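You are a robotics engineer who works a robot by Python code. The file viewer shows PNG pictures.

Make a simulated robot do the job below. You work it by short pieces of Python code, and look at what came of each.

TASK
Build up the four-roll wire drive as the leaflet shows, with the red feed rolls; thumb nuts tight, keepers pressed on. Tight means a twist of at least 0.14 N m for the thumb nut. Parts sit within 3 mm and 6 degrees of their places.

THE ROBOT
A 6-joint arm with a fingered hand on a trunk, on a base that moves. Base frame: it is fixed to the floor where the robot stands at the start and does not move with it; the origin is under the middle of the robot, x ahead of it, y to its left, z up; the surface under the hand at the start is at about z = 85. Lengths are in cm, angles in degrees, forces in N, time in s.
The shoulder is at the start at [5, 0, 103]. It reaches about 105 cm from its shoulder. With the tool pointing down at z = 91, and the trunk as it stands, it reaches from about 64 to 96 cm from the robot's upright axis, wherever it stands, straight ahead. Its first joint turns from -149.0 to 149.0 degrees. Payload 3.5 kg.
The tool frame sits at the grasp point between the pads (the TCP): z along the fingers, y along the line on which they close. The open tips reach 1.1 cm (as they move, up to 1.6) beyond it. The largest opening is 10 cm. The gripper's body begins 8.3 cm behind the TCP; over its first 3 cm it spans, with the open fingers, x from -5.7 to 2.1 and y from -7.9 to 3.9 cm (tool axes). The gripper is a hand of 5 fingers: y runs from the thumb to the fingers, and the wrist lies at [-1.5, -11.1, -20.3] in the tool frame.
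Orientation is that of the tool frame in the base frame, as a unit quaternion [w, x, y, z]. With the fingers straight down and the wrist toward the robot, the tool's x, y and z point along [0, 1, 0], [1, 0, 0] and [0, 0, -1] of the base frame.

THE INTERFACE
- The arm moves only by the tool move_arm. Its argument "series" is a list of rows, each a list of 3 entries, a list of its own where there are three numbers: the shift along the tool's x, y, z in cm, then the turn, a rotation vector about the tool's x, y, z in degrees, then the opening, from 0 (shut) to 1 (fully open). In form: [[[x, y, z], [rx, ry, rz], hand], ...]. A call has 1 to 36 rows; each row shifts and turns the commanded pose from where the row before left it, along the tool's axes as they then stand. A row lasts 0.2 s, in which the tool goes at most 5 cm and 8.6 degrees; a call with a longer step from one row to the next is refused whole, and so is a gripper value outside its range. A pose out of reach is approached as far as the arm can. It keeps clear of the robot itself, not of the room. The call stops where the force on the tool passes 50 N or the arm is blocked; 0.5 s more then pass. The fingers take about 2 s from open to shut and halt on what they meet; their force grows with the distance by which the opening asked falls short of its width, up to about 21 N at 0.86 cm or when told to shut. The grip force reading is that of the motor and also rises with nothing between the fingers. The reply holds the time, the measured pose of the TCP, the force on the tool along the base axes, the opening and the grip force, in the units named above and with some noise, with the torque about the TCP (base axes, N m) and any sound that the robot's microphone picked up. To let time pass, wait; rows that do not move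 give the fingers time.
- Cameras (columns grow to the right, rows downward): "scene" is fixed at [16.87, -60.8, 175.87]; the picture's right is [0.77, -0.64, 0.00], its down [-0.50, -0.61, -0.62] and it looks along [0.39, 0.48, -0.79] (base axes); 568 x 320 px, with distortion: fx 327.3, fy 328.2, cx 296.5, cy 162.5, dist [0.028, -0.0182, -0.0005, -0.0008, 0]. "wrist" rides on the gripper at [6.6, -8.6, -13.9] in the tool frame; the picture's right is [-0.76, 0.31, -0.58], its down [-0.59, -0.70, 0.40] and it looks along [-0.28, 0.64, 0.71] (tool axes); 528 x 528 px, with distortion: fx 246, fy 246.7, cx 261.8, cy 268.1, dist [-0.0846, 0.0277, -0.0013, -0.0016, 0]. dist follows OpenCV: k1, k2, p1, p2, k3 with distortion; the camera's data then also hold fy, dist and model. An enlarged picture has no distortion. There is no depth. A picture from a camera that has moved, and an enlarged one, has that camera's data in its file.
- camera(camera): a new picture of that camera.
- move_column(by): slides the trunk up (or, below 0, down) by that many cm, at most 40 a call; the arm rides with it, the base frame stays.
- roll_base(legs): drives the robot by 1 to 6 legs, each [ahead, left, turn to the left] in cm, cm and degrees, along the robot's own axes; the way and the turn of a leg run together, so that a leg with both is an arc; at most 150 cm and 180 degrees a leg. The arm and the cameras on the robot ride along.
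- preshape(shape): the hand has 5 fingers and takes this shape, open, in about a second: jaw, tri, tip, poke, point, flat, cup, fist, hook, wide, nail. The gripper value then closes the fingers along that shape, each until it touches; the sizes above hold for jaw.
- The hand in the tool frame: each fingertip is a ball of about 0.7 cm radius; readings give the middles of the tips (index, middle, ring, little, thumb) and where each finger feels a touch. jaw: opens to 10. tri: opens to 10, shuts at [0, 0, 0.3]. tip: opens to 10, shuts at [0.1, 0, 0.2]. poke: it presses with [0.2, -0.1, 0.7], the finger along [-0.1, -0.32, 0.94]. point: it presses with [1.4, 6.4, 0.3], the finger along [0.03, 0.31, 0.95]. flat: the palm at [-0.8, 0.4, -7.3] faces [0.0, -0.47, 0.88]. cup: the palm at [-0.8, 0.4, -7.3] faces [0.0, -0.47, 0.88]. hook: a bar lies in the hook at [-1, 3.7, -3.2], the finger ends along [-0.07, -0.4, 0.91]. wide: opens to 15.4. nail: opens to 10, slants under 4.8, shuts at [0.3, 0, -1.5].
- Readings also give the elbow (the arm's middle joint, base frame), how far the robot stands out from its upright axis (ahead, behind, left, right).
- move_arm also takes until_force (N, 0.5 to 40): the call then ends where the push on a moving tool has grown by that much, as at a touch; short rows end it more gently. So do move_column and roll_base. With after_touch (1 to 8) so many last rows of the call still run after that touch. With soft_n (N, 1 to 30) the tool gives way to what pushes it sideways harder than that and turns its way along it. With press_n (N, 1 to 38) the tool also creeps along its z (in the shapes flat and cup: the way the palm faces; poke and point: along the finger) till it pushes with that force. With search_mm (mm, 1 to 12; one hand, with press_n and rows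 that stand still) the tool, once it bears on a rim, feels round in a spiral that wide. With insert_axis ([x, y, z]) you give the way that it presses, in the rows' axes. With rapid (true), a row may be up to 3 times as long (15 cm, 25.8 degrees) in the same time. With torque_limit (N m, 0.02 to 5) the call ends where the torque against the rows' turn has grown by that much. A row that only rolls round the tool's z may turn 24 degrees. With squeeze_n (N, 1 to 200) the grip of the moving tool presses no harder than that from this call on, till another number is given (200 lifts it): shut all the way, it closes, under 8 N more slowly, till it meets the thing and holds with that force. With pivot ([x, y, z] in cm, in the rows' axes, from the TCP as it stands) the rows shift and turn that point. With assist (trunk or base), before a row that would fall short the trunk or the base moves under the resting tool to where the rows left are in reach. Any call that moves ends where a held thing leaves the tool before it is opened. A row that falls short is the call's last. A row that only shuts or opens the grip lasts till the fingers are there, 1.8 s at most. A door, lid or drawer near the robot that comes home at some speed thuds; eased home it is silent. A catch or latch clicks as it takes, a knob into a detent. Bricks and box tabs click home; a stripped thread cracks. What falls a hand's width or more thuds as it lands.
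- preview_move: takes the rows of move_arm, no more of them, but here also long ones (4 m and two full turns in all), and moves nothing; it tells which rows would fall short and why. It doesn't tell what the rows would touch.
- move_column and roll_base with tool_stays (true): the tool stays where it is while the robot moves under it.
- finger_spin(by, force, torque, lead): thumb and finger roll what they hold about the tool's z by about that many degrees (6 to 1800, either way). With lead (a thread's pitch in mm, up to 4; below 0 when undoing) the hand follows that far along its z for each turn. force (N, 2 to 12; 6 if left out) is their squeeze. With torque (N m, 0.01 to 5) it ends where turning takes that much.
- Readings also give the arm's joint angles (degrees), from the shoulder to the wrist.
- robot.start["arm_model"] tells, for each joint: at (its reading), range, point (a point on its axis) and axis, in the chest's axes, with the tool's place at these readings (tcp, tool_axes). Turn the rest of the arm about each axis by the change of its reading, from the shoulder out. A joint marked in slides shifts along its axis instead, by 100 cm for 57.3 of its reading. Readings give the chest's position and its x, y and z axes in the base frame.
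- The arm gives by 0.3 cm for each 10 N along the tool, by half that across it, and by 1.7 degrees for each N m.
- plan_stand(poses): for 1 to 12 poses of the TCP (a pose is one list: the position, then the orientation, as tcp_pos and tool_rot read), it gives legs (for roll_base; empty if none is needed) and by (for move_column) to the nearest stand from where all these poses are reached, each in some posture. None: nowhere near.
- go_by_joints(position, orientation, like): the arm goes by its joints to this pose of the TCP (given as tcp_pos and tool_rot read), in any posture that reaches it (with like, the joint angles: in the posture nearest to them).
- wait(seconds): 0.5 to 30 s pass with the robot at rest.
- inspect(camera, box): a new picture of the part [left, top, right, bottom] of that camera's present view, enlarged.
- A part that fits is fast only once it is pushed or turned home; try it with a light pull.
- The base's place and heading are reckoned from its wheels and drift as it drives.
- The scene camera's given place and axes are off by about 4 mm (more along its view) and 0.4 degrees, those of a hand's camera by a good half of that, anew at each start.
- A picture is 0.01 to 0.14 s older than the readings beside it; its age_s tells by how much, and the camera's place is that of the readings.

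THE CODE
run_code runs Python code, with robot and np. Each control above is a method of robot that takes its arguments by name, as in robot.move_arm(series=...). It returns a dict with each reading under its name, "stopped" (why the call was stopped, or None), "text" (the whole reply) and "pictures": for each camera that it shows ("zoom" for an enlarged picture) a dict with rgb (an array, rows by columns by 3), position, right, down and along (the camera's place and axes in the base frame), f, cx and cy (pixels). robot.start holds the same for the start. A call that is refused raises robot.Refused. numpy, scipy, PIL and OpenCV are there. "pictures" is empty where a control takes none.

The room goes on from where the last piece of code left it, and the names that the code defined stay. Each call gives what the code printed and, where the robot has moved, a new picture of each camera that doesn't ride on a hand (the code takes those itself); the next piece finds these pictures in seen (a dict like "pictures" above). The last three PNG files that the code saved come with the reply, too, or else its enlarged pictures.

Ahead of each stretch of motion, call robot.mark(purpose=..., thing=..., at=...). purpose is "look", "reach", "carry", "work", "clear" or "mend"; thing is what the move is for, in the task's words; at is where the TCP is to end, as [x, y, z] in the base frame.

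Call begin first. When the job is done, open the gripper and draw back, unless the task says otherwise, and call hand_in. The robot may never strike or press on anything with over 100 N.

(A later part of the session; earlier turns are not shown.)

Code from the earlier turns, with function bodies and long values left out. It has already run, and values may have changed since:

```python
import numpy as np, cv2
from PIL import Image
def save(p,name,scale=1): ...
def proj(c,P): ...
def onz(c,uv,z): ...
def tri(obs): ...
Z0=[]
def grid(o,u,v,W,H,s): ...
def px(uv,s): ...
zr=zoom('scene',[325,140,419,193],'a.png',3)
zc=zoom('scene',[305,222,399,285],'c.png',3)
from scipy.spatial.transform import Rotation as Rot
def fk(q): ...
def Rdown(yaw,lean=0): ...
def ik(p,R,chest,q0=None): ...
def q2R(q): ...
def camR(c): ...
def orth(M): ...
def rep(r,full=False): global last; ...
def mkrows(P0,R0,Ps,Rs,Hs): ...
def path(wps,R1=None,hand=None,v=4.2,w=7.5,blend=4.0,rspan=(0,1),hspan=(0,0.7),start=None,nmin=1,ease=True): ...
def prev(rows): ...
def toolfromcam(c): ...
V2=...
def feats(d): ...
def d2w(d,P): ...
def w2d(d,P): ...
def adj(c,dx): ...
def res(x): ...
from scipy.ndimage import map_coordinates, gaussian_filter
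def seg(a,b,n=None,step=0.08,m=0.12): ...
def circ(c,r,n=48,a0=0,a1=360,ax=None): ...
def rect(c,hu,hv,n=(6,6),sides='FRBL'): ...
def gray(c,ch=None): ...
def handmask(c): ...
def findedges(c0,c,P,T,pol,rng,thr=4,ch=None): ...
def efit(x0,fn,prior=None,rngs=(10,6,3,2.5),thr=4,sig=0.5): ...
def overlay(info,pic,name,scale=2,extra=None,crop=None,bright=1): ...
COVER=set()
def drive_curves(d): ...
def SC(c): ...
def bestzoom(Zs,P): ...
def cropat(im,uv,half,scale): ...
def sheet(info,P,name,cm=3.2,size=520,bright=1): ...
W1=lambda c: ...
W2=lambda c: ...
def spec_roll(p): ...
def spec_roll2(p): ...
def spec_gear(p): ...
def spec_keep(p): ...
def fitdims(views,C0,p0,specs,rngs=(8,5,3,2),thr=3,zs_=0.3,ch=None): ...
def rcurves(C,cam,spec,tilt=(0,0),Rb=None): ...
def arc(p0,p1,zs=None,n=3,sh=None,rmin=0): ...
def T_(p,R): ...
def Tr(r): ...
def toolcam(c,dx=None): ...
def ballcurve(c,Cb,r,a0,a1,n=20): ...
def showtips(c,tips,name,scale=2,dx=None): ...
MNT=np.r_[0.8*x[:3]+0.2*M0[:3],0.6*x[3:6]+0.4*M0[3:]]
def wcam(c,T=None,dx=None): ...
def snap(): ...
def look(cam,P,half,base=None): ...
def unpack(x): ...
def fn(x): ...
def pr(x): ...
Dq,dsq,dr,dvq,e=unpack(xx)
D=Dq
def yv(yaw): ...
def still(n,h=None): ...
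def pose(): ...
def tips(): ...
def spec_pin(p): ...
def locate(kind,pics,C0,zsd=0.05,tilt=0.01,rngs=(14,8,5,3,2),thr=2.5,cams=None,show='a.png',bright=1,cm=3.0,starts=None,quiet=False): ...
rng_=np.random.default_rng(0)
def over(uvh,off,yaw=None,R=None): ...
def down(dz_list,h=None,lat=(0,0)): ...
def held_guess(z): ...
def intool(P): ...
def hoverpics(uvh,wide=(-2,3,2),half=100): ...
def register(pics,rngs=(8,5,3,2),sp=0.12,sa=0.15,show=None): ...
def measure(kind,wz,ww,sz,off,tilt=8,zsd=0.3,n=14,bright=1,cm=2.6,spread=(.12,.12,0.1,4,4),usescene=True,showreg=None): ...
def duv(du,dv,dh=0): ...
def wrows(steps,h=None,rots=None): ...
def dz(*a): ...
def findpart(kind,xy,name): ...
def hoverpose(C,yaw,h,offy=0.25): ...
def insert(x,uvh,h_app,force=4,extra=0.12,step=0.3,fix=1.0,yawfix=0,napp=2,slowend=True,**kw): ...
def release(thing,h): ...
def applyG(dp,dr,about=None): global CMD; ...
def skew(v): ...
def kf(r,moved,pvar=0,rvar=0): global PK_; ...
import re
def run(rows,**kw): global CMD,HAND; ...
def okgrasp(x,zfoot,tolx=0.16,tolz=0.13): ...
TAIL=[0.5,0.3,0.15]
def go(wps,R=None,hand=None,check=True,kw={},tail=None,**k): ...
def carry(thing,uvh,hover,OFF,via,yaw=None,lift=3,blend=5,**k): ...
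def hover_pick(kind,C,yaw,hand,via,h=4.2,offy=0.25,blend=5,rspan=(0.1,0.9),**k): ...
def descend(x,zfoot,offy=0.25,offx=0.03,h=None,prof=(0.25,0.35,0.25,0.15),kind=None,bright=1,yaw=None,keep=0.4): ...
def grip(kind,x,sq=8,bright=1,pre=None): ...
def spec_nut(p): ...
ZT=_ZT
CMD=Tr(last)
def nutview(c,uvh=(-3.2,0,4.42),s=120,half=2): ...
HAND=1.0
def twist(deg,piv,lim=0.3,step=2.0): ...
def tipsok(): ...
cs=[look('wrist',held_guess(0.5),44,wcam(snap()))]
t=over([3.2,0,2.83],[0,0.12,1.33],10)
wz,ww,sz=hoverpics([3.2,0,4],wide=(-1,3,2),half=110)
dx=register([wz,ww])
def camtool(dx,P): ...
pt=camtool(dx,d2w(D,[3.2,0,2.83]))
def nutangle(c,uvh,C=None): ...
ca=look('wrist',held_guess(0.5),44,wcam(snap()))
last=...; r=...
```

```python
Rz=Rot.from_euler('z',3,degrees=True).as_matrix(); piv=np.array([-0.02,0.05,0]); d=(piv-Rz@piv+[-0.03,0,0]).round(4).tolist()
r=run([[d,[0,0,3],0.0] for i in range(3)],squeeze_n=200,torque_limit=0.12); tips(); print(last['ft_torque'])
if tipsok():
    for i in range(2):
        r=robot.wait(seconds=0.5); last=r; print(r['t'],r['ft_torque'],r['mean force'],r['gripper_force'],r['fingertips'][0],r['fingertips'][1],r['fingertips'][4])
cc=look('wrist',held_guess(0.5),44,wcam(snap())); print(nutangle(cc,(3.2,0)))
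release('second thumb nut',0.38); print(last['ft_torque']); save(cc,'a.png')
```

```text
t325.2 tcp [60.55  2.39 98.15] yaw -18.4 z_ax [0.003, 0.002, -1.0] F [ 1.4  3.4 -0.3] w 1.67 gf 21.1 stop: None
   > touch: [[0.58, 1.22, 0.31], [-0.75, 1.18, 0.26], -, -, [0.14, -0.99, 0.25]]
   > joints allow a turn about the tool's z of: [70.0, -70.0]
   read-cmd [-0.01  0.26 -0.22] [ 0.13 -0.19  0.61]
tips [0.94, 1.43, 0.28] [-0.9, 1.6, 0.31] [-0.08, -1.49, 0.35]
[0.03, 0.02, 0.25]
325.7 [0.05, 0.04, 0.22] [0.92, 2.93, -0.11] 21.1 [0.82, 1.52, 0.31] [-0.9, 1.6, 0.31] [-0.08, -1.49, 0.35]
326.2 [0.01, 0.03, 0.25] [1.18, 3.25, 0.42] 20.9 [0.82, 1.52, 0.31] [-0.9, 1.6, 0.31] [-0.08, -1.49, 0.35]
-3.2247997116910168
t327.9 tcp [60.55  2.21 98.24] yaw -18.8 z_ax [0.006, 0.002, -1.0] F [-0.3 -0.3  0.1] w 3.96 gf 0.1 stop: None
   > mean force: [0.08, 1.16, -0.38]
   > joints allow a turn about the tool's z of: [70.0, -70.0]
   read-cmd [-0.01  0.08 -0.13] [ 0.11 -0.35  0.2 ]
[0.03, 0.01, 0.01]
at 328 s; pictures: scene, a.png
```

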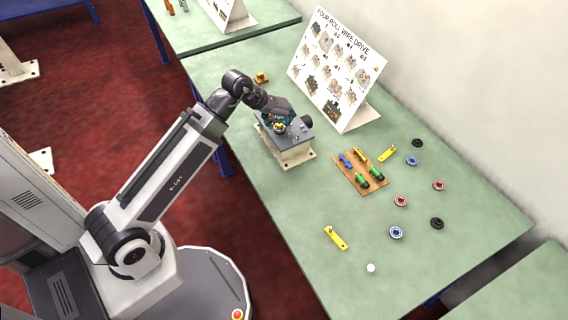

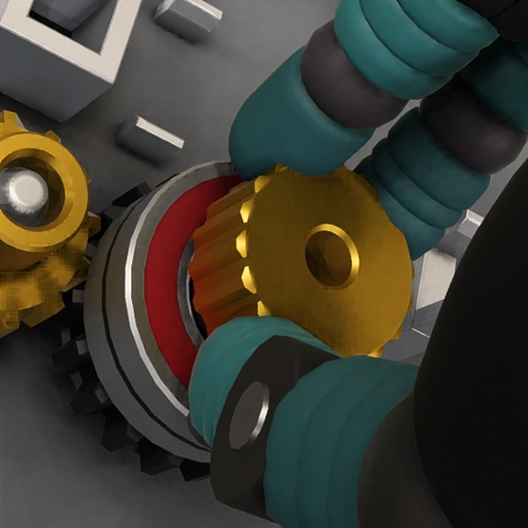

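```python
COVER.update(['nutL','nutR'])
t=over([-3.2,0,2.83],[0,0.1,1.38],10)
robot.mark(purpose='reach',thing='first thumb nut',at=t.tolist())
go([pose()[0]+[0,0,3],t+[0,0,3],t],Rdown(10),blend=2,v=2,tail=[0.4,0.25,0.12],rspan=(0.15,0.85)); tips()
wz,ww,sz=hoverpics([-3.2,0,4],wide=(-4,3,2)); dx=register([wz,ww])
pt=camtool(dx,d2w(D,[-3.2,0,2.83])); print('nut in tool',pt, nutangle(wz,(-3.2,0))); save(wz,'a.png')
```

```text
t330.5 tcp [61.59  8.6  97.97] yaw 10.1 z_ax [-0.003, 0.003, -1.0] F [ 0.5 -0.7 -0.3] w 3.95 gf 0.0 stop: None
   > joints allow a turn about the tool's z of: [90.0, -50.0]
   read-cmd [-0.11  0.11 -0.25] [0.15 0.18 0.07]
tips [0.94, 2.59, 0.4] [-0.89, 2.64, 0.4] [0.0, -2.72, 0.32]
reg [-0.04 -0.06  0.1  -0.16  0.15  0.03] 118 117 med 0.23
nut in tool [-0.11  0.12  1.06] -4.46386817576834
at 330 s; pictures: scene, a.png
```

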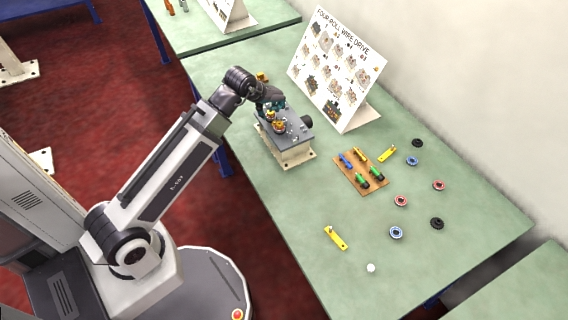

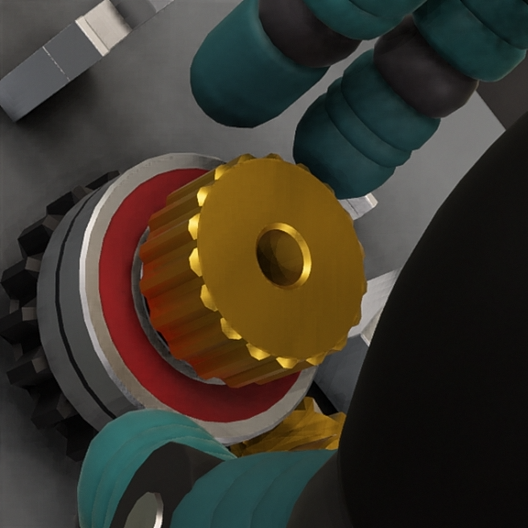

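```python
applyG(np.array([0,0.05,-0.15]),[0,0,0.15])
robot.mark(purpose='work',thing='first thumb nut',at=list(last['tcp_pos']))
run([[[-0.09,0,-0.3],[0,0,0],HAND]]+still(1,0.0)+still(1,0.0),squeeze_n=17); tips(); print(last['ft_torque'])
ang=[nutangle(look('wrist',held_guess(0.5),44,wcam(snap())),(-3.2,0))]
if tipsok():
    r=twist(12,[-0.02,0.1,0],lim=0.22,step=3); ang.append(nutangle(look('wrist',held_guess(0.5),44,wcam(snap())),(-3.2,0)))
for k in range(3):
    if not tipsok() or last['ft_torque'][2]>=0.2: break
    Rz=Rot.from_euler('z',3,degrees=True).as_matrix(); piv=np.array([-0.02,0.05,0]); d=(piv-Rz@piv+[-0.02,0,0]).round(4).tolist()
    r=run([[d,[0,0,3],0.0] for i in range(2)],squeeze_n=200,torque_limit=0.14); tips(); print(last['ft_torque'])
    ang.append(nutangle(look('wrist',held_guess(0.5),44,wcam(snap())),(-3.2,0)))
print(np.round(ang,1))
if tipsok():
    for i in range(2):
        r=robot.wait(seconds=0.5); last=r; print(r['t'],r['ft_torque'],r['mean force'],r['gripper_force'],r.get('touch'))
save(look('wrist',held_guess(0.5),44,wcam(snap())),'a.png')
```

```text
t332.3 tcp [61.71  8.36 98.29] yaw 10.0 z_ax [-0.003, 0.003, -1.0] F [-0.9  0.4  0.1] w 1.9 gf 12.2 stop: None
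   > mean force: [-0.11, 0.15, 0.06]
   > touch: [[0.6, 1.07, 0.34], [-0.51, 1.23, 0.29], -, -, [-0.11, -1.17, 0.26]]
   > joints allow a turn about the tool's z of: [90.0, -50.0]
   read-cmd [ 0.02 -0.11 -0.01] [ 0.14  0.16 -0.18]
tips [0.89, 1.6, 0.42] [-0.93, 1.7, 0.4] [0.03, -1.58, 0.21]
[0.03, -0.03, -0.03]
t334.0 tcp [61.51  8.52 98.36] yaw -1.8 z_ax [0.004, -0.001, -1.0] F [-1.7 -0.3  0.8] w 1.71 gf 17.1 stop: None
   > touch: [[0.66, 1.14, 0.32], [-0.68, 1.21, 0.24], -, -, [-0.03, -1.06, 0.19]]
   > joints allow a turn about the tool's z of: [80.0, -60.0]
   read-cmd [-0.18  0.03  0.06] [-0.09 -0.26  0.06]
tips [1.01, 1.35, 0.36] [-1.02, 1.49, 0.31] [-0.11, -1.52, 0.2]
   torque [0.02, 0.0, 0.1]
t334.9 tcp [61.72  8.57 98.21] yaw -7.5 z_ax [0.003, -0.0, -1.0] F [-1.8  3.9 -1.9] w 1.58 gf 21.2 stop: None
   > touch: [[0.58, 1.18, 0.34], [-0.85, 1.22, 0.4], -, -, [-0.18, -1.0, 0.21]]
   > joints allow a turn about the tool's z of: [70.0, -70.0]
   read-cmd [ 0.03  0.11 -0.09] [-0.02 -0.18  0.3 ]
tips [0.7, 1.5, 0.27] [-1.02, 1.49, 0.41] [-0.29, -1.52, 0.26]
[0.0, 0.0, 0.18]
t335.7 tcp [61.68  8.59 98.2 ] yaw -13.4 z_ax [0.002, 0.004, -1.0] F [2.9 5.6 0.8] w 1.57 gf 20.7 stop: None
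   > touch: [[0.6, 1.2, 0.31], [-0.84, 1.21, 0.44], -, -, [-0.19, -1.01, 0.19]]
   > joints allow a turn about the tool's z of: [70.0, -70.0]
   read-cmd [-0.01  0.17 -0.1 ] [ 0.23 -0.13  0.45]
tips [0.93, 1.48, 0.34] [-1.0, 1.69, 0.42] [-0.18, -1.48, 0.21]
[0.0, -0.01, 0.26]
[-4.6 -4.7 -4.3 -7.2]
336.2 [-0.03, 0.01, 0.24] [1.2, 4.68, -0.01] 21.1 [[0.53, 1.25, 0.31], [-0.84, 1.16, 0.4], None, None, [0.06, -1.0, 0.15]]
336.7 [0.01, 0.01, 0.3] [0.86, 4.48, 0.12] 21.4 [[0.63, 1.14, 0.36], [-0.84, 1.15, 0.42], None, None, [-0.09, -1.0, 0.18]]
at 337 s; pictures: scene, a.png
```

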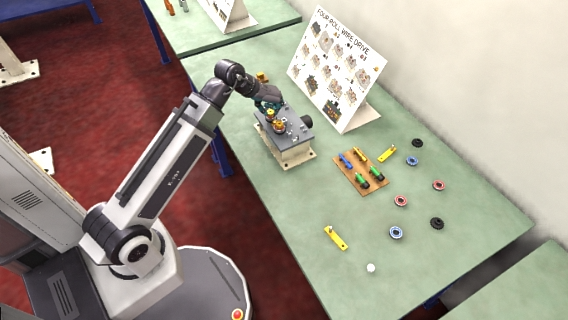

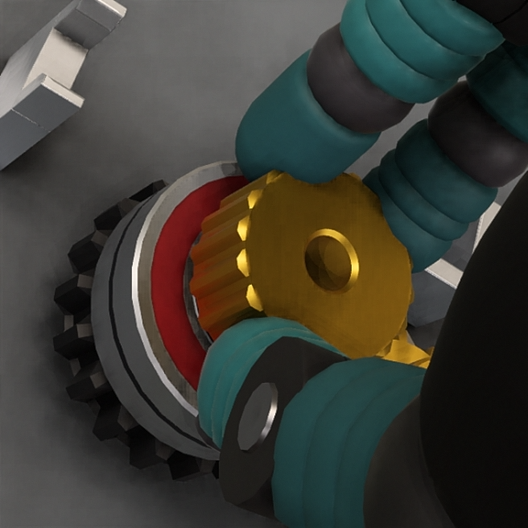

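```python
release('first thumb nut',0.38)
def pv(P,R,short=True,n=None):
    P0,R0=pose(); mid=P0+[0,0,6]
    y0=np.degrees(np.arctan2(R0[1,1],R0[0,1]))
    rows=mkrows(P0,R0,[mid,np.array(P,float)],[R0,R],[HAND]*2)
    r=robot.preview_move(series=rows); t=r['text'].split('fingertips')[0].strip().replace('\n',' | '); return t
for yw in (50,60,70,80):
    print(yw,pv(d2w(D,[6.4,9,2]),Rdown(yw)))
print(pv(d2w(D,[6.4,9,2]),Rdown(80,20)));print(pv(d2w(D,[6.4,9,2]),Rdown(80,-20)))
print(pv(d2w(D,[6.4,9,2]),Rdown(-100)))
za1=bestzoom(Z0,[52.5,-35.5,86]); za2=bestzoom(Z0,[88,-23.7,86])
save(V2['arm'],'a.png',2)
```

```text
t339.4 tcp [61.48  8.54 98.24] yaw -14.1 z_ax [0.004, 0.005, -1.0] F [ 0.5 -0.5  0.6] w 3.99 gf 0.0 stop: None
   > mean force: [0.05, 0.29, -0.18]
   > joints allow a turn about the tool's z of: [70.0, -70.0]
   read-cmd [-0.21  0.12 -0.06] [ 0.3  -0.22 -0.22]
50 every row is in reach
60 would fall short: row 2 (row 2: the arm would meet the robot's body; short by 0.9 cm and 4.0 degrees; the last pose is in reach with the trunk moved by 15.0 cm; with assist the robot looks for a place from which the rows are in reach)
70 would fall short: row 2 (row 2: the arm would meet the robot's body; short by 2.5 cm and 13.0 degrees; the last pose is in reach with the trunk moved by 20.0 cm; with assist the robot looks for a place from which the rows are in reach)
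80 would fall short: row 2 (row 2: the arm would meet the robot's body; short by 3.9 cm and 23.0 degrees; the last pose is in reach with the trunk moved by 20.0 cm; with assist the robot looks for a place from which the rows are in reach)
would fall short: row 2 (row 2: the arm would meet the robot's body; short by 4.4 cm and 27.0 degrees; the last pose is in reach with the trunk moved by 25.0 cm; with assist the robot looks for a place from which the rows are in reach)
would fall short: row 2 (row 2: the arm would meet the robot's body; short by 3.2 cm and 20.0 degrees; the last pose is in reach with the trunk moved by 20.0 cm; with assist the robot looks for a place from which the rows are in reach)
every row is in reach
at 339 s; pictures: scene, a.png
```

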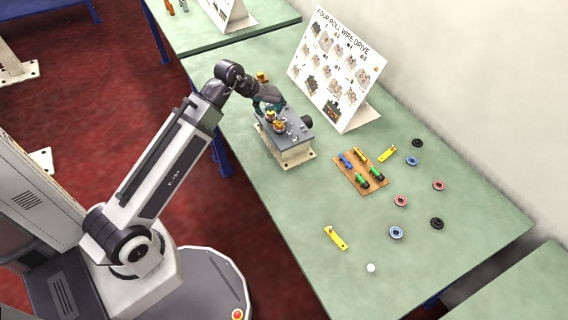

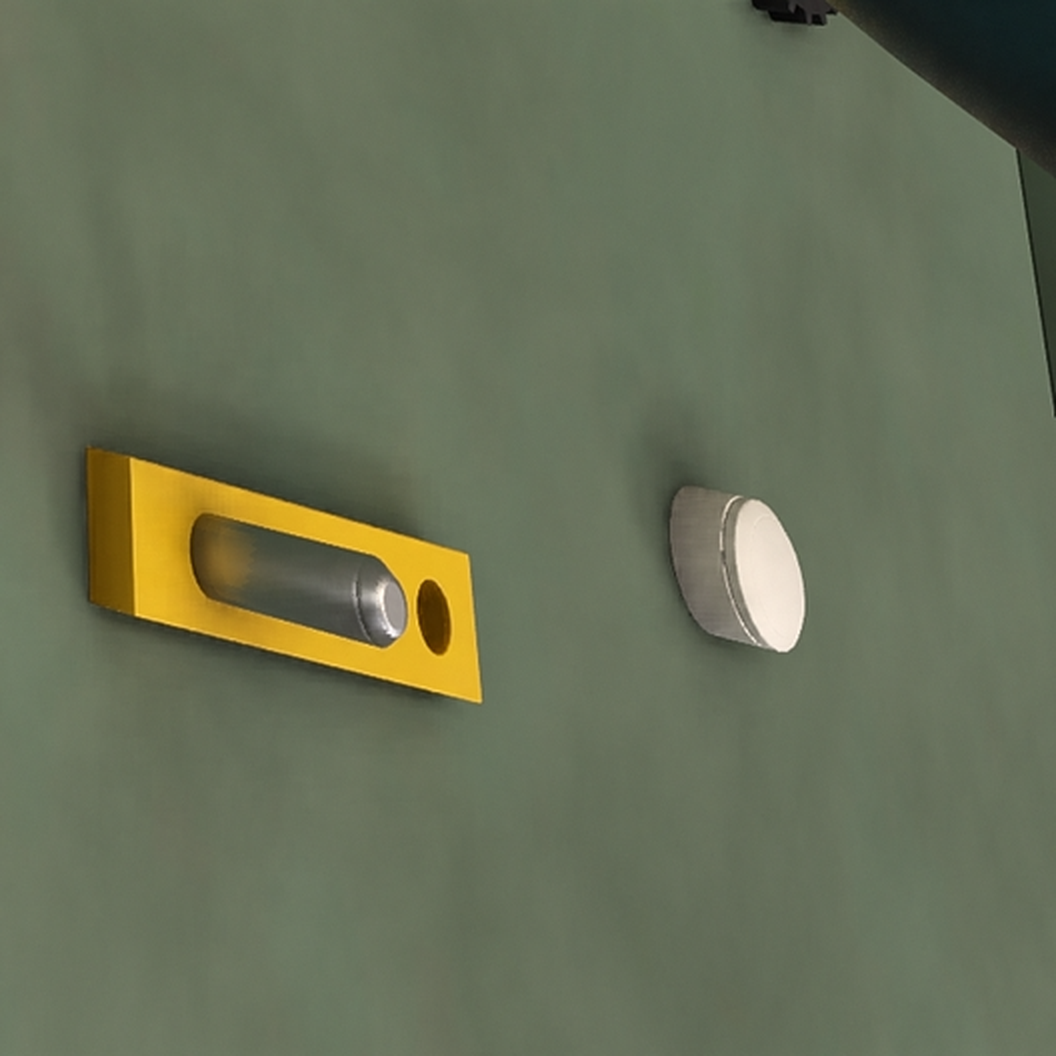

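```python
def emul(seq,dtr,base=(0,0)):
    "seq of (P,yaw,lean); emulate a trunk raised by dtr and a shifted base"
    P0,R0=pose(); Ps=[];Rs=[];lab=[]
    sh=np.array([base[0],base[1],dtr],float)
    yprev=np.degrees(np.arctan2(R0[1,1],R0[0,1])); pprev=np.array([72,0,105.]); lprev=0
    Ps.append(pprev);Rs.append(Rdown(yprev));lab.append('start')
    pprev=np.array([72,0,103.-dtr]);Ps.append(pprev);Rs.append(Rdown(yprev));lab.append('start')
    for k,(P,yw,ln) in enumerate(seq):
        P=np.array(P,float)-sh; n=max(1,int(np.ceil(abs(yw-yprev)/30)))
        for i in range(1,n+1):
            f=i/n; Ps.append(pprev+(P-pprev)*f); Rs.append(Rdown(yprev+(yw-yprev)*f,lprev+(ln-lprev)*f)); lab.append('%d@%.0f'%(k,yprev+(yw-yprev)*f))
        pprev,yprev,lprev=P,yw,ln
    r=robot.preview_move(series=mkrows(P0,R0,Ps,Rs,[HAND]*len(Ps))); t=r['text'].split('fingertips')[0].strip().replace('\n',' | ')
    m=re.findall(r'row (\d+):',t); return t[:230]+' -> '+str([lab[int(i)-1] for i in m])
print(Rdown(0,20)@np.array([-1.5,-11.1,-20.3]))
gl=d2w(D,[-8,1.9,2.5]); rack=np.array([74.5,-17.5,88.3])
for base in ((0,0),(7,-15),(7,-21)):
  for ln in (0,15,-15):
    print(base,ln,'ccw place:',emul([(rack,-10,0),(gl+[0,0,5],170,ln),(gl,170,ln)],26,base))
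for base in ((0,0),(7,0),(9,-3),(7,-15)):
  for ln in (0,15,-15):
    print(base,ln,'cw pick:',emul([(rack+[0,0,5],-190,ln),(rack,-190,ln)],26,base))
```

```text
[-3.49 -1.5  22.87]
(0, 0) 0 ccw place: would fall short: row 9, 10 (row 9: joint 5 at its end (1 is at the shoulder); short by 5.9 cm and 30.0 degrees; the last pose is in reach with the trunk moved by 10.0 cm; with assist the robot looks for a place from which the row -> ['1@170']
(0, 0) 15 ccw place: every row is in reach -> []
(0, 0) -15 ccw place: would fall short: row 8, 9, 10 (row 8: joint 5 at its end (1 is at the shoulder); short by 2.8 cm and 15.0 degrees; no clear posture reaches the last pose from here; it does with the base 14.1 cm ahead and -14.1 to the left and th -> ['1@140']
(7, -15) 0 ccw place: would fall short: row 9, 10 (row 9: joint 5 at its end (1 is at the shoulder); short by 2.7 cm and 15.0 degrees; the last pose is in reach with the trunk moved by 5.0 cm; with assist the robot looks for a place from which the rows -> ['1@170']
(7, -15) 15 ccw place: every row is in reach -> []
(7, -15) -15 ccw place: would fall short: row 9, 10 (row 9: joint 5 at its end (1 is at the shoulder); short by 5.5 cm and 30.0 degrees; the last pose is in reach with the trunk moved by 20.0 cm; with assist the robot looks for a place from which the row -> ['1@170']
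(7, -21) 0 ccw place: would fall short: row 9 (row 9: joint 5 at its end (1 is at the shoulder); short by 1.3 cm and 8.0 degrees; another posture of the arm reaches the last pose; with assist the robot looks for a place from which the rows are in reach -> ['1@170']
(7, -21) 15 ccw place: every row is in reach -> []
(7, -21) -15 ccw place: would fall short: row 9, 10 (row 9: joint 5 at its end (1 is at the shoulder); short by 4.4 cm and 23.0 degrees; the last pose is in reach with the trunk moved by 15.0 cm; with assist the robot looks for a place from which the row -> ['1@170']
(0, 0) 0 cw pick: would fall short: row 7, 8, 9 (row 7: joint 5 at its end (1 is at the shoulder); short by 1.2 cm and 11.0 degrees; no clear posture reaches the last pose from here; it does with the base 20.0 cm ahead and 0.0 to the left; it does  -> ['0@-161']
(0, 0) 15 cw pick: would fall short: row 8, 9 (row 8: joint 6 at its end (1 is at the shoulder); short by 0.3 cm and 5.0 degrees; no clear posture reaches the last pose from here; it does with the base 7.1 cm ahead and 7.1 to the left; it does with  -> ['0@-190']
(0, 0) -15 cw pick: would fall short: row 7, 8, 9 (row 7: joint 5 at its end (1 is at the shoulder); short by 3.1 cm and 29.0 degrees; no clear posture reaches the last pose from here; it does with the base 30.0 cm ahead and 0.0 to the left and the t -> ['0@-161']
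(7, 0) 0 cw pick: would fall short: row 7, 8, 9 (row 7: joint 5 at its end (1 is at the shoulder); short by 0.6 cm and 7.0 degrees; no clear posture reaches the last pose from here; it does with the base 20.0 cm ahead and 0.0 to the left; it does w -> ['0@-161']
(7, 0) 15 cw pick: would fall short: row 8, 9 (row 8: joint 6 at its end (1 is at the shoulder); short by 0.3 cm and 4.0 degrees; no clear posture reaches the last pose from here; it does with the base 7.1 cm ahead and 7.1 to the left; it does with  -> ['0@-190']
(7, 0) -15 cw pick: would fall short: row 7, 8, 9 (row 7: joint 5 at its end (1 is at the shoulder); short by 3.1 cm and 28.0 degrees; no clear posture reaches the last pose from here; it does with the base 20.0 cm ahead and 0.0 to the left and the t -> ['0@-161']
(9, -3) 0 cw pick: would fall short: row 7, 8, 9 (row 7: joint 5 at its end (1 is at the shoulder); short by 1.0 cm and 11.0 degrees; no clear posture reaches the last pose from here; it does with the base 7.1 cm ahead and 7.1 to the left and the tr -> ['0@-161']
(9, -3) 15 cw pick: would fall short: row 8, 9 (row 8: joint 6 at its end (1 is at the shoulder); short by 0.5 cm and 6.0 degrees; no clear posture reaches the last pose from here; it does with the base 7.1 cm ahead and 7.1 to the left; it does with  -> ['0@-190']
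(9, -3) -15 cw pick: would fall short: row 7, 8, 9 (row 7: joint 5 at its end (1 is at the shoulder); short by 2.9 cm and 30.0 degrees; no clear posture reaches the last pose from here; it does with the base 14.1 cm ahead and -14.1 to the left and the -> ['0@-161']
(7, -15) 0 cw pick: would fall short: row 7, 8, 9 (row 7: joint 5 at its end (1 is at the shoulder); short by 1.3 cm and 23.0 degrees; the last pose is in reach with the trunk moved by 5.0 cm; with assist the robot looks for a place from which the ro -> ['0@-161']
(7, -15) 15 cw pick: would fall short: row 8, 9 (row 8: joint 6 at its end (1 is at the shoulder); short by 0.9 cm and 16.0 degrees; another posture of the arm reaches the last pose; with assist the robot looks for a place from which the rows are in r -> ['0@-190']
(7, -15) -15 cw pick: would fall short: row 6, 7, 8, 9 (row 6: joint 5 at its end (1 is at the shoulder); short by 0.4 cm and 8.0 degrees; no clear posture reaches the last pose from here; it does with the base 14.1 cm ahead and -14.1 to the left and t -> ['0@-131']
at 339 s; pictures: scene
```

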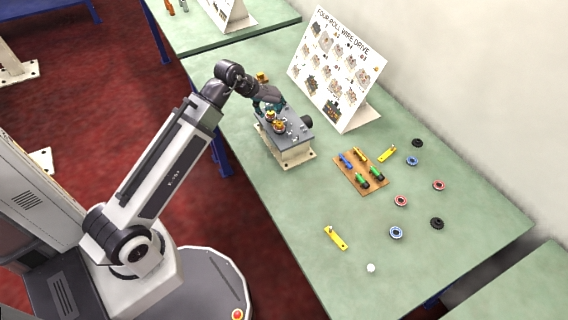

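```python
def arm_curves(C,ang,cam,p,tilt=(0,0),Rb=None):
    "C: foot of the axle's axis; ang: direction from axle to hole (deg, base)"
    R=Rot.from_rotvec(np.radians([tilt[0],tilt[1],0])).as_matrix()@Rot.from_euler('z',ang,degrees=True).as_matrix()
    L=[]; a,b,w,t=p['a'],p['b'],p['w'],p['t']
    P,T=rect(((b-a)/2,0,t),(a+b)/2,w,(40,10)); L.append((P,T,np.full(len(P),0)))
    P,T=circ((p['L'],0,t),p['rh'],24); L.append((P,T,np.full(len(P),-1)))
    dc=R.T@(np.array(cam['position'])-C); az=np.degrees(np.arctan2(dc[1],dc[0]))
    P,T=circ((0,0,t),p['ra'],14,az-75,az+75); L.append((P,T,np.full(len(P),-1)))
    P,T=circ((0,0,p['H']),p['rt'],16); L.append((P,T,np.full(len(P),0)))
    # near lower edges
    for side,vis in (('F',dc[1]<-w),('B',dc[1]>w),('L',dc[0]<-a),('R',dc[0]>b)):
        P,T=rect(((b-a)/2,0,0.0),(a+b)/2,w,(20,8),side); 
        L.append((P if vis else P+[0,0,-300],T,np.full(len(P),1)))
    Pc,Tc,pc=rcurves(np.zeros(3),dict(position=dc),[('side',p['ra'],(t+0.2,p['H']-0.5),0)]); L.append((Pc,Tc,pc))
    return np.vstack([l[0] for l in L])@R.T+C,np.vstack([l[1] for l in L])@R.T,np.concatenate([l[2] for l in L])
cw=wcam(V2['arm'],dx=dvq[2]); cs_=SC(zc)
for n,a,b in (('top',(529,79),(394,604)),('hole',(714,361),(434,617)),('c1',(495,55),(130,458)),('c2',(426,106),(135,616)),('c3',(788,379),(468,554)),('c4',(718,434),(482,702))):
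    print(n,tri([(cs_,px(a,3)),(cw,px(b,2))]))
```

```text
top (array([ 52.  , -32.75,  88.79]), [np.float64(0.04), np.float64(0.04)])
hole (array([ 51.79, -38.33,  85.92]), [np.float64(0.0), np.float64(0.0)])
c1 (array([ 52.99, -31.01,  85.89]), [np.float64(0.0), np.float64(0.0)])
c2 (array([ 51.21, -30.95,  85.86]), [np.float64(0.0), np.float64(0.0)])
c3 (array([ 52.63, -39.47,  85.91]), [np.float64(0.01), np.float64(0.01)])
c4 (array([ 50.85, -39.41,  85.9 ]), [np.float64(0.01), np.float64(0.01)])
at 339 s; pictures: none, as the robot has not moved
```

```python
PA=dict(a=1.77,b=6.7,w=0.9,t=0.8,L=5.6,rh=0.44,ra=0.5,H=3.72,rt=0.3)
ks=list(PA); CHY=[0.5,0.5,-1]
vs=[(zc,cs_),(V2['arm'],cw)]
def fn(x):
    p=dict(zip(ks,x[4:])); return [(c,cc,*arm_curves(x[:3],x[3],cc,p),[0.6,0.4,-0.5]) for c,cc in vs]
x0=np.r_[52.0,-32.75,85.08,-92.3,[PA[k] for k in ks]]
xa,ia=efit(x0,fn,lambda x:(x-x0)/np.r_[1,1,0.1,5,[0.1]*len(ks)],rngs=(4,3,2),thr=4)
print(xa[:4],dict(zip(ks,xa[4:].round(3))),ia['n'],ia['inl'],ia['med']); PA=dict(zip(ks,xa[4:]))
def locarm(pics,C0,ang,cams=None,zsd=0.05,tilt=0.01,n=8,spread=(.12,.12,0.03,2,0,0),show='a.png',rngs=(12,8,5,3,2)):
    cams=cams or [wcam(c) if 'T' in c else SC(c) for c in pics]
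    def fn(x): return [(c,cc,*arm_curves(x[:3],x[3],cc,PA,x[4:6]),[0.6,0.4,-0.5],min(1,c['f']/1200) if 'T' in c else 0.4) for c,cc in zip(pics,cams)]
    x0=np.r_[C0,ang,0,0]; sd=np.r_[1,1,zsd,10,tilt,tilt]; best=None
    for s in np.vstack([np.zeros(6),rng_.normal(size=(n,6))*spread]):
        try: x,info=efit(x0+s,fn,lambda x:(x-x0)/sd,rngs,4)
        except Exception: continue
        sc=info['inl']-20*info['med']
        if best is None or sc>best[0]: best=(sc,x,info)
    _,x,info=best; print('arm',x[:3],'dir %.2f'%x[3],'tilt',x[4:],'n',info['n'],info['inl'],'med %.2f'%info['med'],'sd',info['sd'])
    if show: sheet(info,x[:3]+2.3*yv(x[3])+[0,0,1.2],show,5.5,620)
    return x,info
A1=xa[:4].copy()
t2=onz(SC(zr),px((1235,87),3),ZT+3.72);h2=onz(SC(zr),px((1025,334),3),ZT+0.82); print(t2,h2)
x2,i2=locarm([zr],np.r_[t2[:2],ZT+0.02],np.degrees(np.arctan2(*(h2-t2)[1::-1])),zsd=0.01,show='b.png'); A2=x2[:4].copy()
sheet(ia,xa[:3]+[0,-2.3,1],'a.png',5.5,620);
```

```text
[ 52.03 -32.76  85.15 -92.47] {'a': np.float64(1.818), 'b': np.float64(6.687), 'w': np.float64(0.897), 't': np.float64(0.748), 'L': np.float64(5.591), 'rh': np.float64(0.437), 'ra': np.float64(0.495), 'H': np.float64(3.625), 'rt': np.float64(0.349)} 369 366 0.13236822731358316
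[ 90.35 -23.64  88.74] [ 84.83 -23.95  85.84]
arm [ 90.45 -23.61  85.04] dir -176.58 tilt [ 0. -0.] n 189 189 med 0.11 sd [0.01 0.01 0.01 0.08 0.01 0.01]
at 339 s; pictures: b.png, a.png
```

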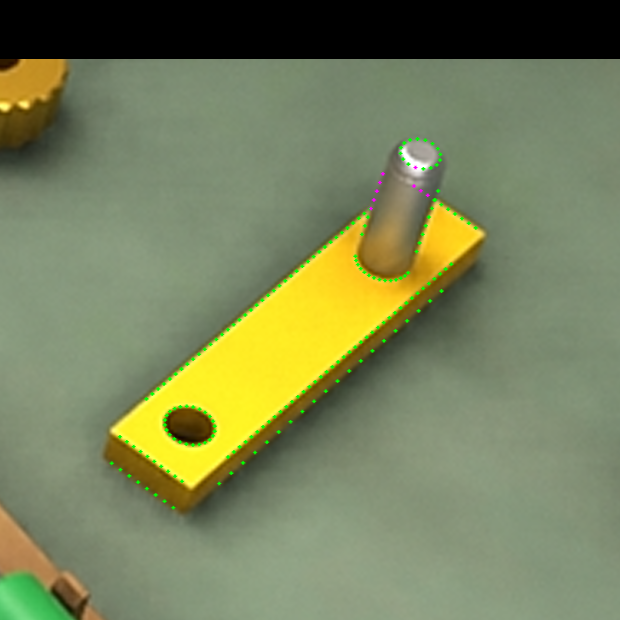

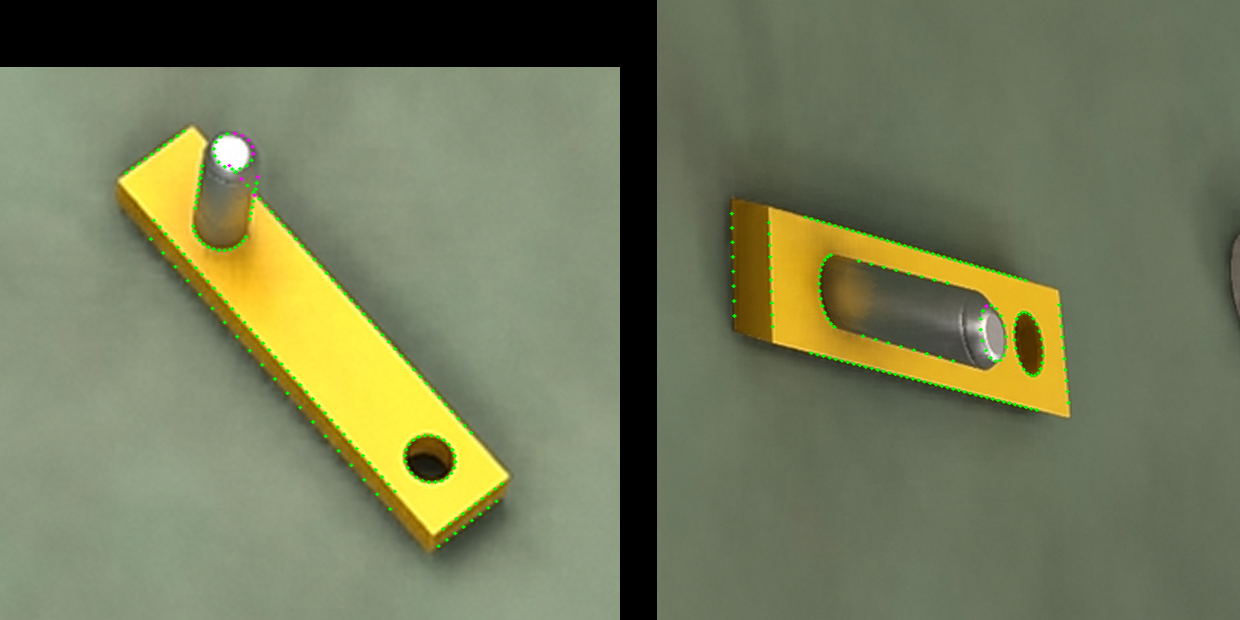

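```python
PA.update(t=0.8,H=3.68,a=1.81,b=6.69,L=5.6); A1[2]=ZT+0.03
robot.mark(purpose='reach',thing='first pressure arm',at=hoverpose(A1[:3],A1[3],2.75,0.1).tolist())
go([pose()[0]+[0,0,4.5]],v=2.5)
rep(robot.preshape(shape='tip')); HAND=1.0
p0=pose()[0]
_,c=hover_pick(None,A1[:3],A1[3],0.27,[[60.5,-8,103],[54,-28,99]],h=5.3,offy=0.1,blend=6,rspan=(0.05,0.85),hspan=(0,0.45),kw=dict(squeeze_n=12))
ca=look('wrist',A1[:3]+2.2*yv(A1[3])+[0,0,1.2],62,wcam(snap()))
xa,_=locarm([ca],A1[:3],A1[3],zsd=0.1); print('in tool',intool(xa))
```

```text
t340.3 tcp [ 61.58   8.43 102.94] yaw -14.1 z_ax [0.001, 0.006, -1.0] F [ 0.2 -0.2  0.3] w 3.99 gf 0.0 stop: None
   > joints allow a turn about the tool's z of: [60.0, -70.0]
   read-cmd [-0.11  0.01  0.14] [ 0.32 -0.06 -0.22]
t341.2 tcp [ 61.59   8.43 102.91] yaw -14.1 z_ax [0.004, 0.005, -1.0] F [0.4 0.2 0.6] w 9.87 gf 0.0 stop: None
t345.5 tcp [ 51.91 -32.79  90.17] yaw -92.6 z_ax [-0.004, 0.002, -1.0] F [0.2 0.  0.7] w 3.14 gf 0.1 stop: None
   > joints allow a turn about the tool's z of: [40.0, -110.0]
   read-cmd [-0.1  -0.13 -0.15] [ 0.12  0.23 -0.16]
tips [0.16, 2.05, 0.45] [-0.78, -1.18, -3.21] [0.0, -2.28, 0.3]
arm [ 52.19 -32.88  84.97] dir -92.34 tilt [-0.  0.] n 181 181 med 0.19 sd [0.   0.01 0.01 0.03 0.01 0.01]
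in tool [0.31 0.09 5.2 ]
at 345 s; pictures: scene, a.png
```

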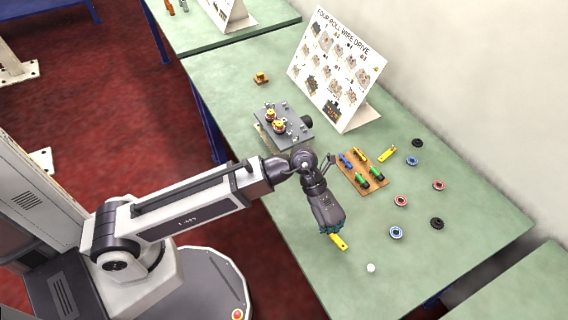

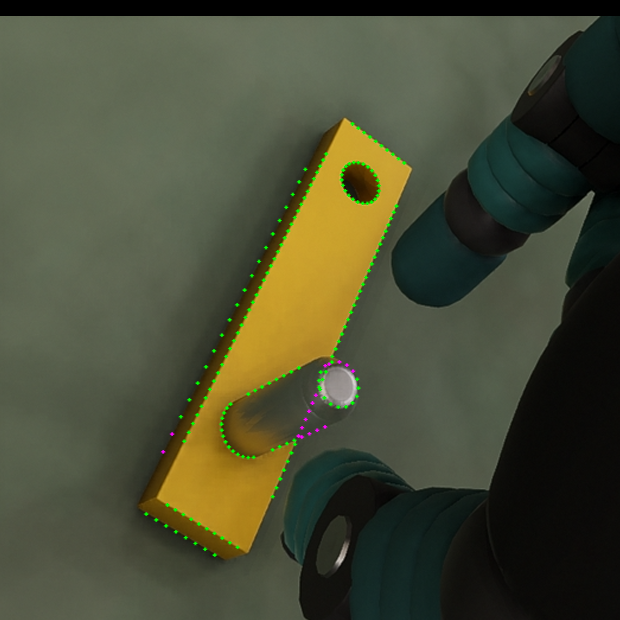

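```python
def arm_curves(C,ang,cam,p,tilt=(0,0),Rb=None):
    R=Rot.from_rotvec(np.radians([tilt[0],tilt[1],0])).as_matrix()@Rot.from_euler('z',ang,degrees=True).as_matrix()
    L=[]; a,b,w,t=p['a'],p['b'],p['w'],p['t']
    P,T=rect(((b-a)/2,0,t),(a+b)/2,w,(40,12)); L.append((P,T,np.full(len(P),1)))
    P,T=circ((p['L'],0,t),p['rh'],24); L.append((P,T,np.full(len(P),-1)))
    dc=R.T@(np.array(cam['position'])-C); az=np.degrees(np.arctan2(dc[1],dc[0]))
    P,T=circ((0,0,t),p['ra'],14,az-75,az+75); L.append((P,T,np.full(len(P),-1)))
    Pc,Tc,pc=rcurves(np.zeros(3),dict(position=dc),[('side',p['ra'],(t+0.2,p['H']-0.5),0)]); L.append((Pc,Tc,pc))
    return np.vstack([l[0] for l in L])@R.T+C,np.vstack([l[1] for l in L])@R.T,np.concatenate([l[2] for l in L])
xa,_=locarm([ca],xa[:3],xa[3],zsd=0.1,show=None); print('in tool',intool(xa))
descend(xa,2.7,offy=0.05,offx=0.06)
ca=look('wrist',xa[:3]+2.2*yv(xa[3])+[0,0,1.2],66,wcam(snap()))
xa,_=locarm([ca],xa[:3],xa[3],zsd=0.15); print('in tool',intool(xa)); tips()
```

```text
arm [ 52.2  -32.87  84.98] dir -92.33 tilt [-0. -0.] n 144 144 med 0.14 sd [0.   0.01 0.01 0.03 0.01 0.01]
in tool [0.31 0.08 5.19]
t346.5 tcp [ 52.01 -32.83  87.68] yaw -92.6 z_ax [-0.004, 0.002, -1.0] F [-0.6 -0.1  0. ] w 3.14 gf 0.0 stop: None
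   > joints allow a turn about the tool's z of: [40.0, -30.0]
   read-cmd [-0.17 -0.05 -0.11] [ 0.12  0.23 -0.15]
part in tool [0.2  0.04 2.7 ]
arm [ 52.06 -32.81  85.06] dir -92.38 tilt [-0. -0.] n 108 108 med 0.12 sd [0.01 0.01 0.01 0.04 0.01 0.01]
in tool [ 0.06 -0.02  2.62]
tips [0.16, 2.05, 0.45] [-0.78, -1.18, -3.21] [0.0, -2.28, 0.3]
at 347 s; pictures: scene, a.png
```

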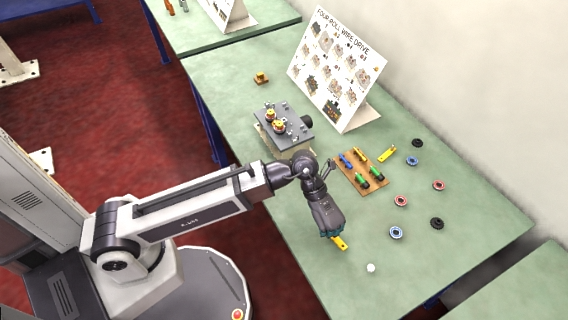

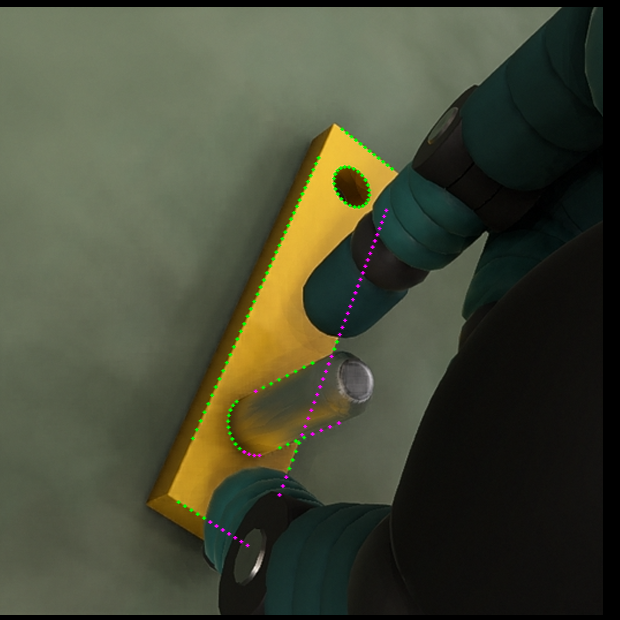

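```python
run(still(1,0.0),squeeze_n=10); tips()
ca=look('wrist',xa[:3]+2.2*yv(xa[3])+[0,0,1.2],66,wcam(snap()))
xb,_=locarm([ca],xa[:3],xa[3],zsd=0.15,tilt=3,show='b.png',spread=(.15,.15,0.03,2,1,1)); print('in tool',intool(xb))
robot.mark(purpose='carry',thing='first pressure arm',at=over([3.2,3.8,0],intool(xb),-100).tolist())
if abs(xb[4])+abs(xb[5])<5:
    r=run(down([-0.2,-0.4,-0.5,-0.4])); tips()
    ca=look('wrist',xa[:3]+2.2*yv(xa[3])+[0,0,2.7],66,wcam(snap()))
    xb,_=locarm([ca],xb[:3]+[0,0,1.5],xb[3],zsd=0.3,tilt=8,n=20,spread=(.15,.15,0.1,2,4,3)); print('in tool',intool(xb))
```

```text
t348.4 tcp [ 52.01 -32.83  87.7 ] yaw -92.6 z_ax [-0.004, 0.002, -1.0] F [ 0.7  0.4 -0.2] w 1.38 gf 7.1 stop: None
   > mean force: [0.05, 0.08, 0.01]
   > touch: [[0.06, 0.94, 0.28], -, -, -, [-0.14, -0.13, 0.25]]
   > joints allow a turn about the tool's z of: [40.0, -30.0]
   read-cmd [-0.13 -0.05 -0.07] [ 0.1   0.21 -0.12]
tips [0.07, 1.42, 0.31] [-0.93, -1.2, -3.29] [0.04, -0.68, 0.23]
arm [ 52.08 -32.96  85.14] dir -91.19 tilt [-2.58 -3.08] n 90 88 med 0.08 sd [0.04 0.04 0.08 0.16 0.38 0.6 ]
in tool [0.09 0.13 2.56]
at 348 s; pictures: scene, b.png
```

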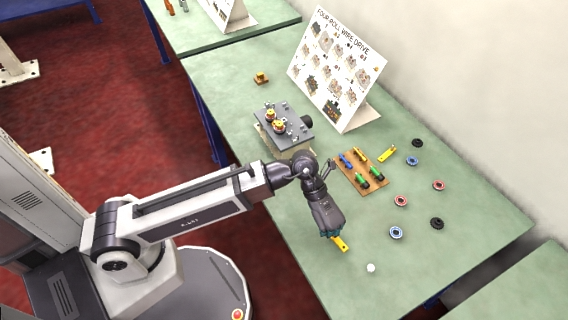

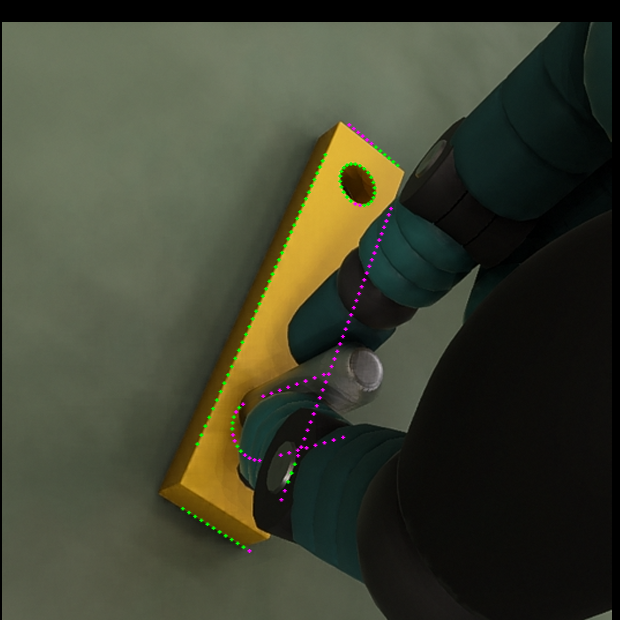

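```python
_ac=arm_curves
def arm_curves(C,ang,cam,p,tilt=(0,0),Rb=None):
    P,T,pol=_ac(C,ang,cam,p,tilt)
    R=Rot.from_rotvec(np.radians([tilt[0],tilt[1],0])).as_matrix()
    P2,T2,p2=rcurves(C,cam,[('far',0.5,p['H']-0.27,0,80)],tilt)
    return np.vstack([P,P2]),np.vstack([T,T2]),np.r_[pol,p2]
xb,_=locarm([ca],held_guess(2.63),xa[3],zsd=0.05,tilt=2,show='b.png',spread=(.08,.08,0.02,1,0.5,0.5)); print('in tool',intool(xb))
r=run(down([-0.2,-0.4,-0.5,-0.4])); tips()
ca=look('wrist',xa[:3]+2.2*yv(xa[3])+[0,0,2.7],66,wcam(snap()))
xb,_=locarm([ca],held_guess(2.63),xb[3],zsd=0.1,tilt=8,n=25,spread=(.1,.1,0.05,2,4,3)); print('in tool',intool(xb))
```

```text
arm [ 51.96 -33.26  85.04] dir -92.20 tilt [-0.01  0.28] n 116 116 med 0.09 sd [0.01 0.01 0.02 0.05 0.08 0.22]
in tool [-0.02  0.44  2.66]
t349.9 tcp [ 52.14 -32.88  89.4 ] yaw -92.6 z_ax [-0.004, 0.002, -1.0] F [-0.1  0.4  0.5] w 0.5 gf 10.2 stop: None
   > touch: [[0.06, 0.92, 0.3], -, -, -, [-0.12, 0.03, 0.24]]
   > joints allow a turn about the tool's z of: [40.0, -110.0]
   read-cmd [-0.   -0.1   0.13] [ 0.1   0.21 -0.12]
tips [0.13, 1.31, 0.34] [-0.79, -1.33, -4.01] [0.02, -0.68, 0.36]
arm [ 52.05 -33.26  86.7 ] dir -92.15 tilt [0.98 0.06] n 119 119 med 0.08 sd [0.01 0.01 0.02 0.05 0.07 0.14]
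in tool [-0.06  0.39  2.7 ]
at 350 s; pictures: scene, b.png, a.png
```

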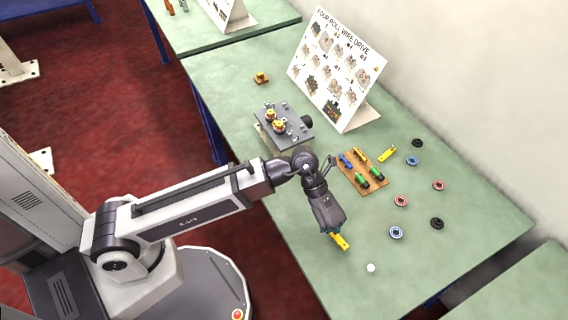

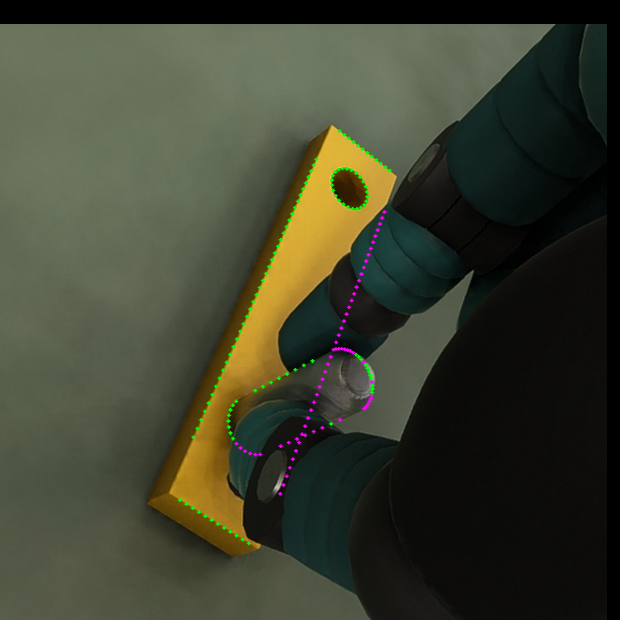

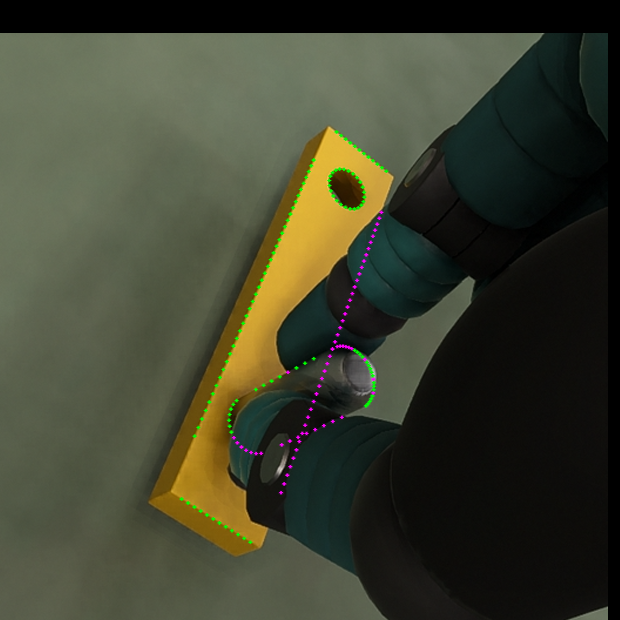

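```python
OFF=intool(xb); dyaw=xb[3]-np.degrees(np.arctan2(Tr(last)[1,1],Tr(last)[0,1]))
def column(by,stay=False):
    global CMD
    t0=last['trunk travel left (down, up)'][1]
    r=rep(robot.move_column(by=by,tool_stays=True) if stay else robot.move_column(by=by))
    d=0 if stay else by
    CMD=CMD.copy(); CMD[2,3]+=d; kf(r,np.array([0,0,d]),pvar=np.array([0.003,0.003,0.02])); print('trunk',r['trunk travel left (down, up)']); return r
r=column(17); tips()
yw=-100-dyaw
t=over([3.2,3.8,3.3],OFF,yw)
r=go([[60,-12,106],t+[0,0,4],t],Rdown(yw),blend=6,tail=TAIL); tips(); print(last['joint angles'])
def armpics(sgn):
    w=wcam(snap()); wz=look('wrist',d2w(D,[sgn*5.6,3.8,3.5]),70,w); ww=look('wrist',d2w(D,[sgn*4,3.8,2]),120,w); sz=look('scene',d2w(D,[sgn*4,3,3]),47); return wz,ww,sz
wz,ww,sz=armpics(1); dx=register([wz,ww],show='b.png'); save(sz,'c.png',2)
xb,_=locarm([wz],held_guess(2.7),-100,cams=[wcam(wz,dx=dx)],zsd=0.1,tilt=5,n=20,spread=(.1,.1,0.05,2,2,2))
def armrep(xb):
    R=Rot.from_rotvec(np.radians([xb[4],xb[5],0])).as_matrix(); hole=xb[:3]+R@(5.6*yv(xb[3])); print('axle foot',w2d(D,xb[:3]),'hole foot',w2d(D,hole)); return hole
armrep(xb);
```

```text
t352.4 tcp [ 52.05 -32.86 106.33] yaw -92.6 z_ax [-0.002, 0.002, -1.0] F [-0.2  0.2 -0.7] w 1.21 gf 10.2 stop: None
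   > touch: [[0.01, 1.0, 0.3], -, -, -, [-0.16, 0.1, 0.29]]
   read-cmd [-0.09 -0.06  0.04] [ 0.11  0.08 -0.12]
trunk [-61.8, 9.2]
tips [0.1, 1.43, 0.26] [-0.79, -1.49, -4.78] [-0.04, -0.43, 0.18]
t355.6 tcp [ 64.68   2.   100.06] yaw -100.4 z_ax [-0.002, -0.002, -1.0] F [ 0.2 -0.1 -1.3] w 1.21 gf 10.0 stop: None
   > touch: [[0.04, 1.0, 0.22], -, -, -, [-0.18, 0.1, 0.33]]
   > joints allow a turn about the tool's z of: [10.0, -160.0]
   read-cmd [0.12 0.09 0.04] [-0.1   0.12  0.04]
tips [0.1, 1.43, 0.26] [-0.79, -1.49, -4.78] [-0.04, -0.43, 0.18]
[-12.3, 97.5, 0.0, 8.1, -36.1, -109.6, 103.9]
reg [ 0.03  0.04 -0.01 -0.07  0.18 -0.01] 274 273 med 0.21
arm [64.42  1.67 97.5 ] dir -99.44 tilt [ 2.2 -0.3] n 115 114 med 0.09 sd [0.01 0.01 0.02 0.06 0.1  0.19]
axle foot [3.07 3.77 3.48] hole foot [8.67 3.83 3.27]
at 356 s; pictures: scene, b.png, c.png, a.png
```

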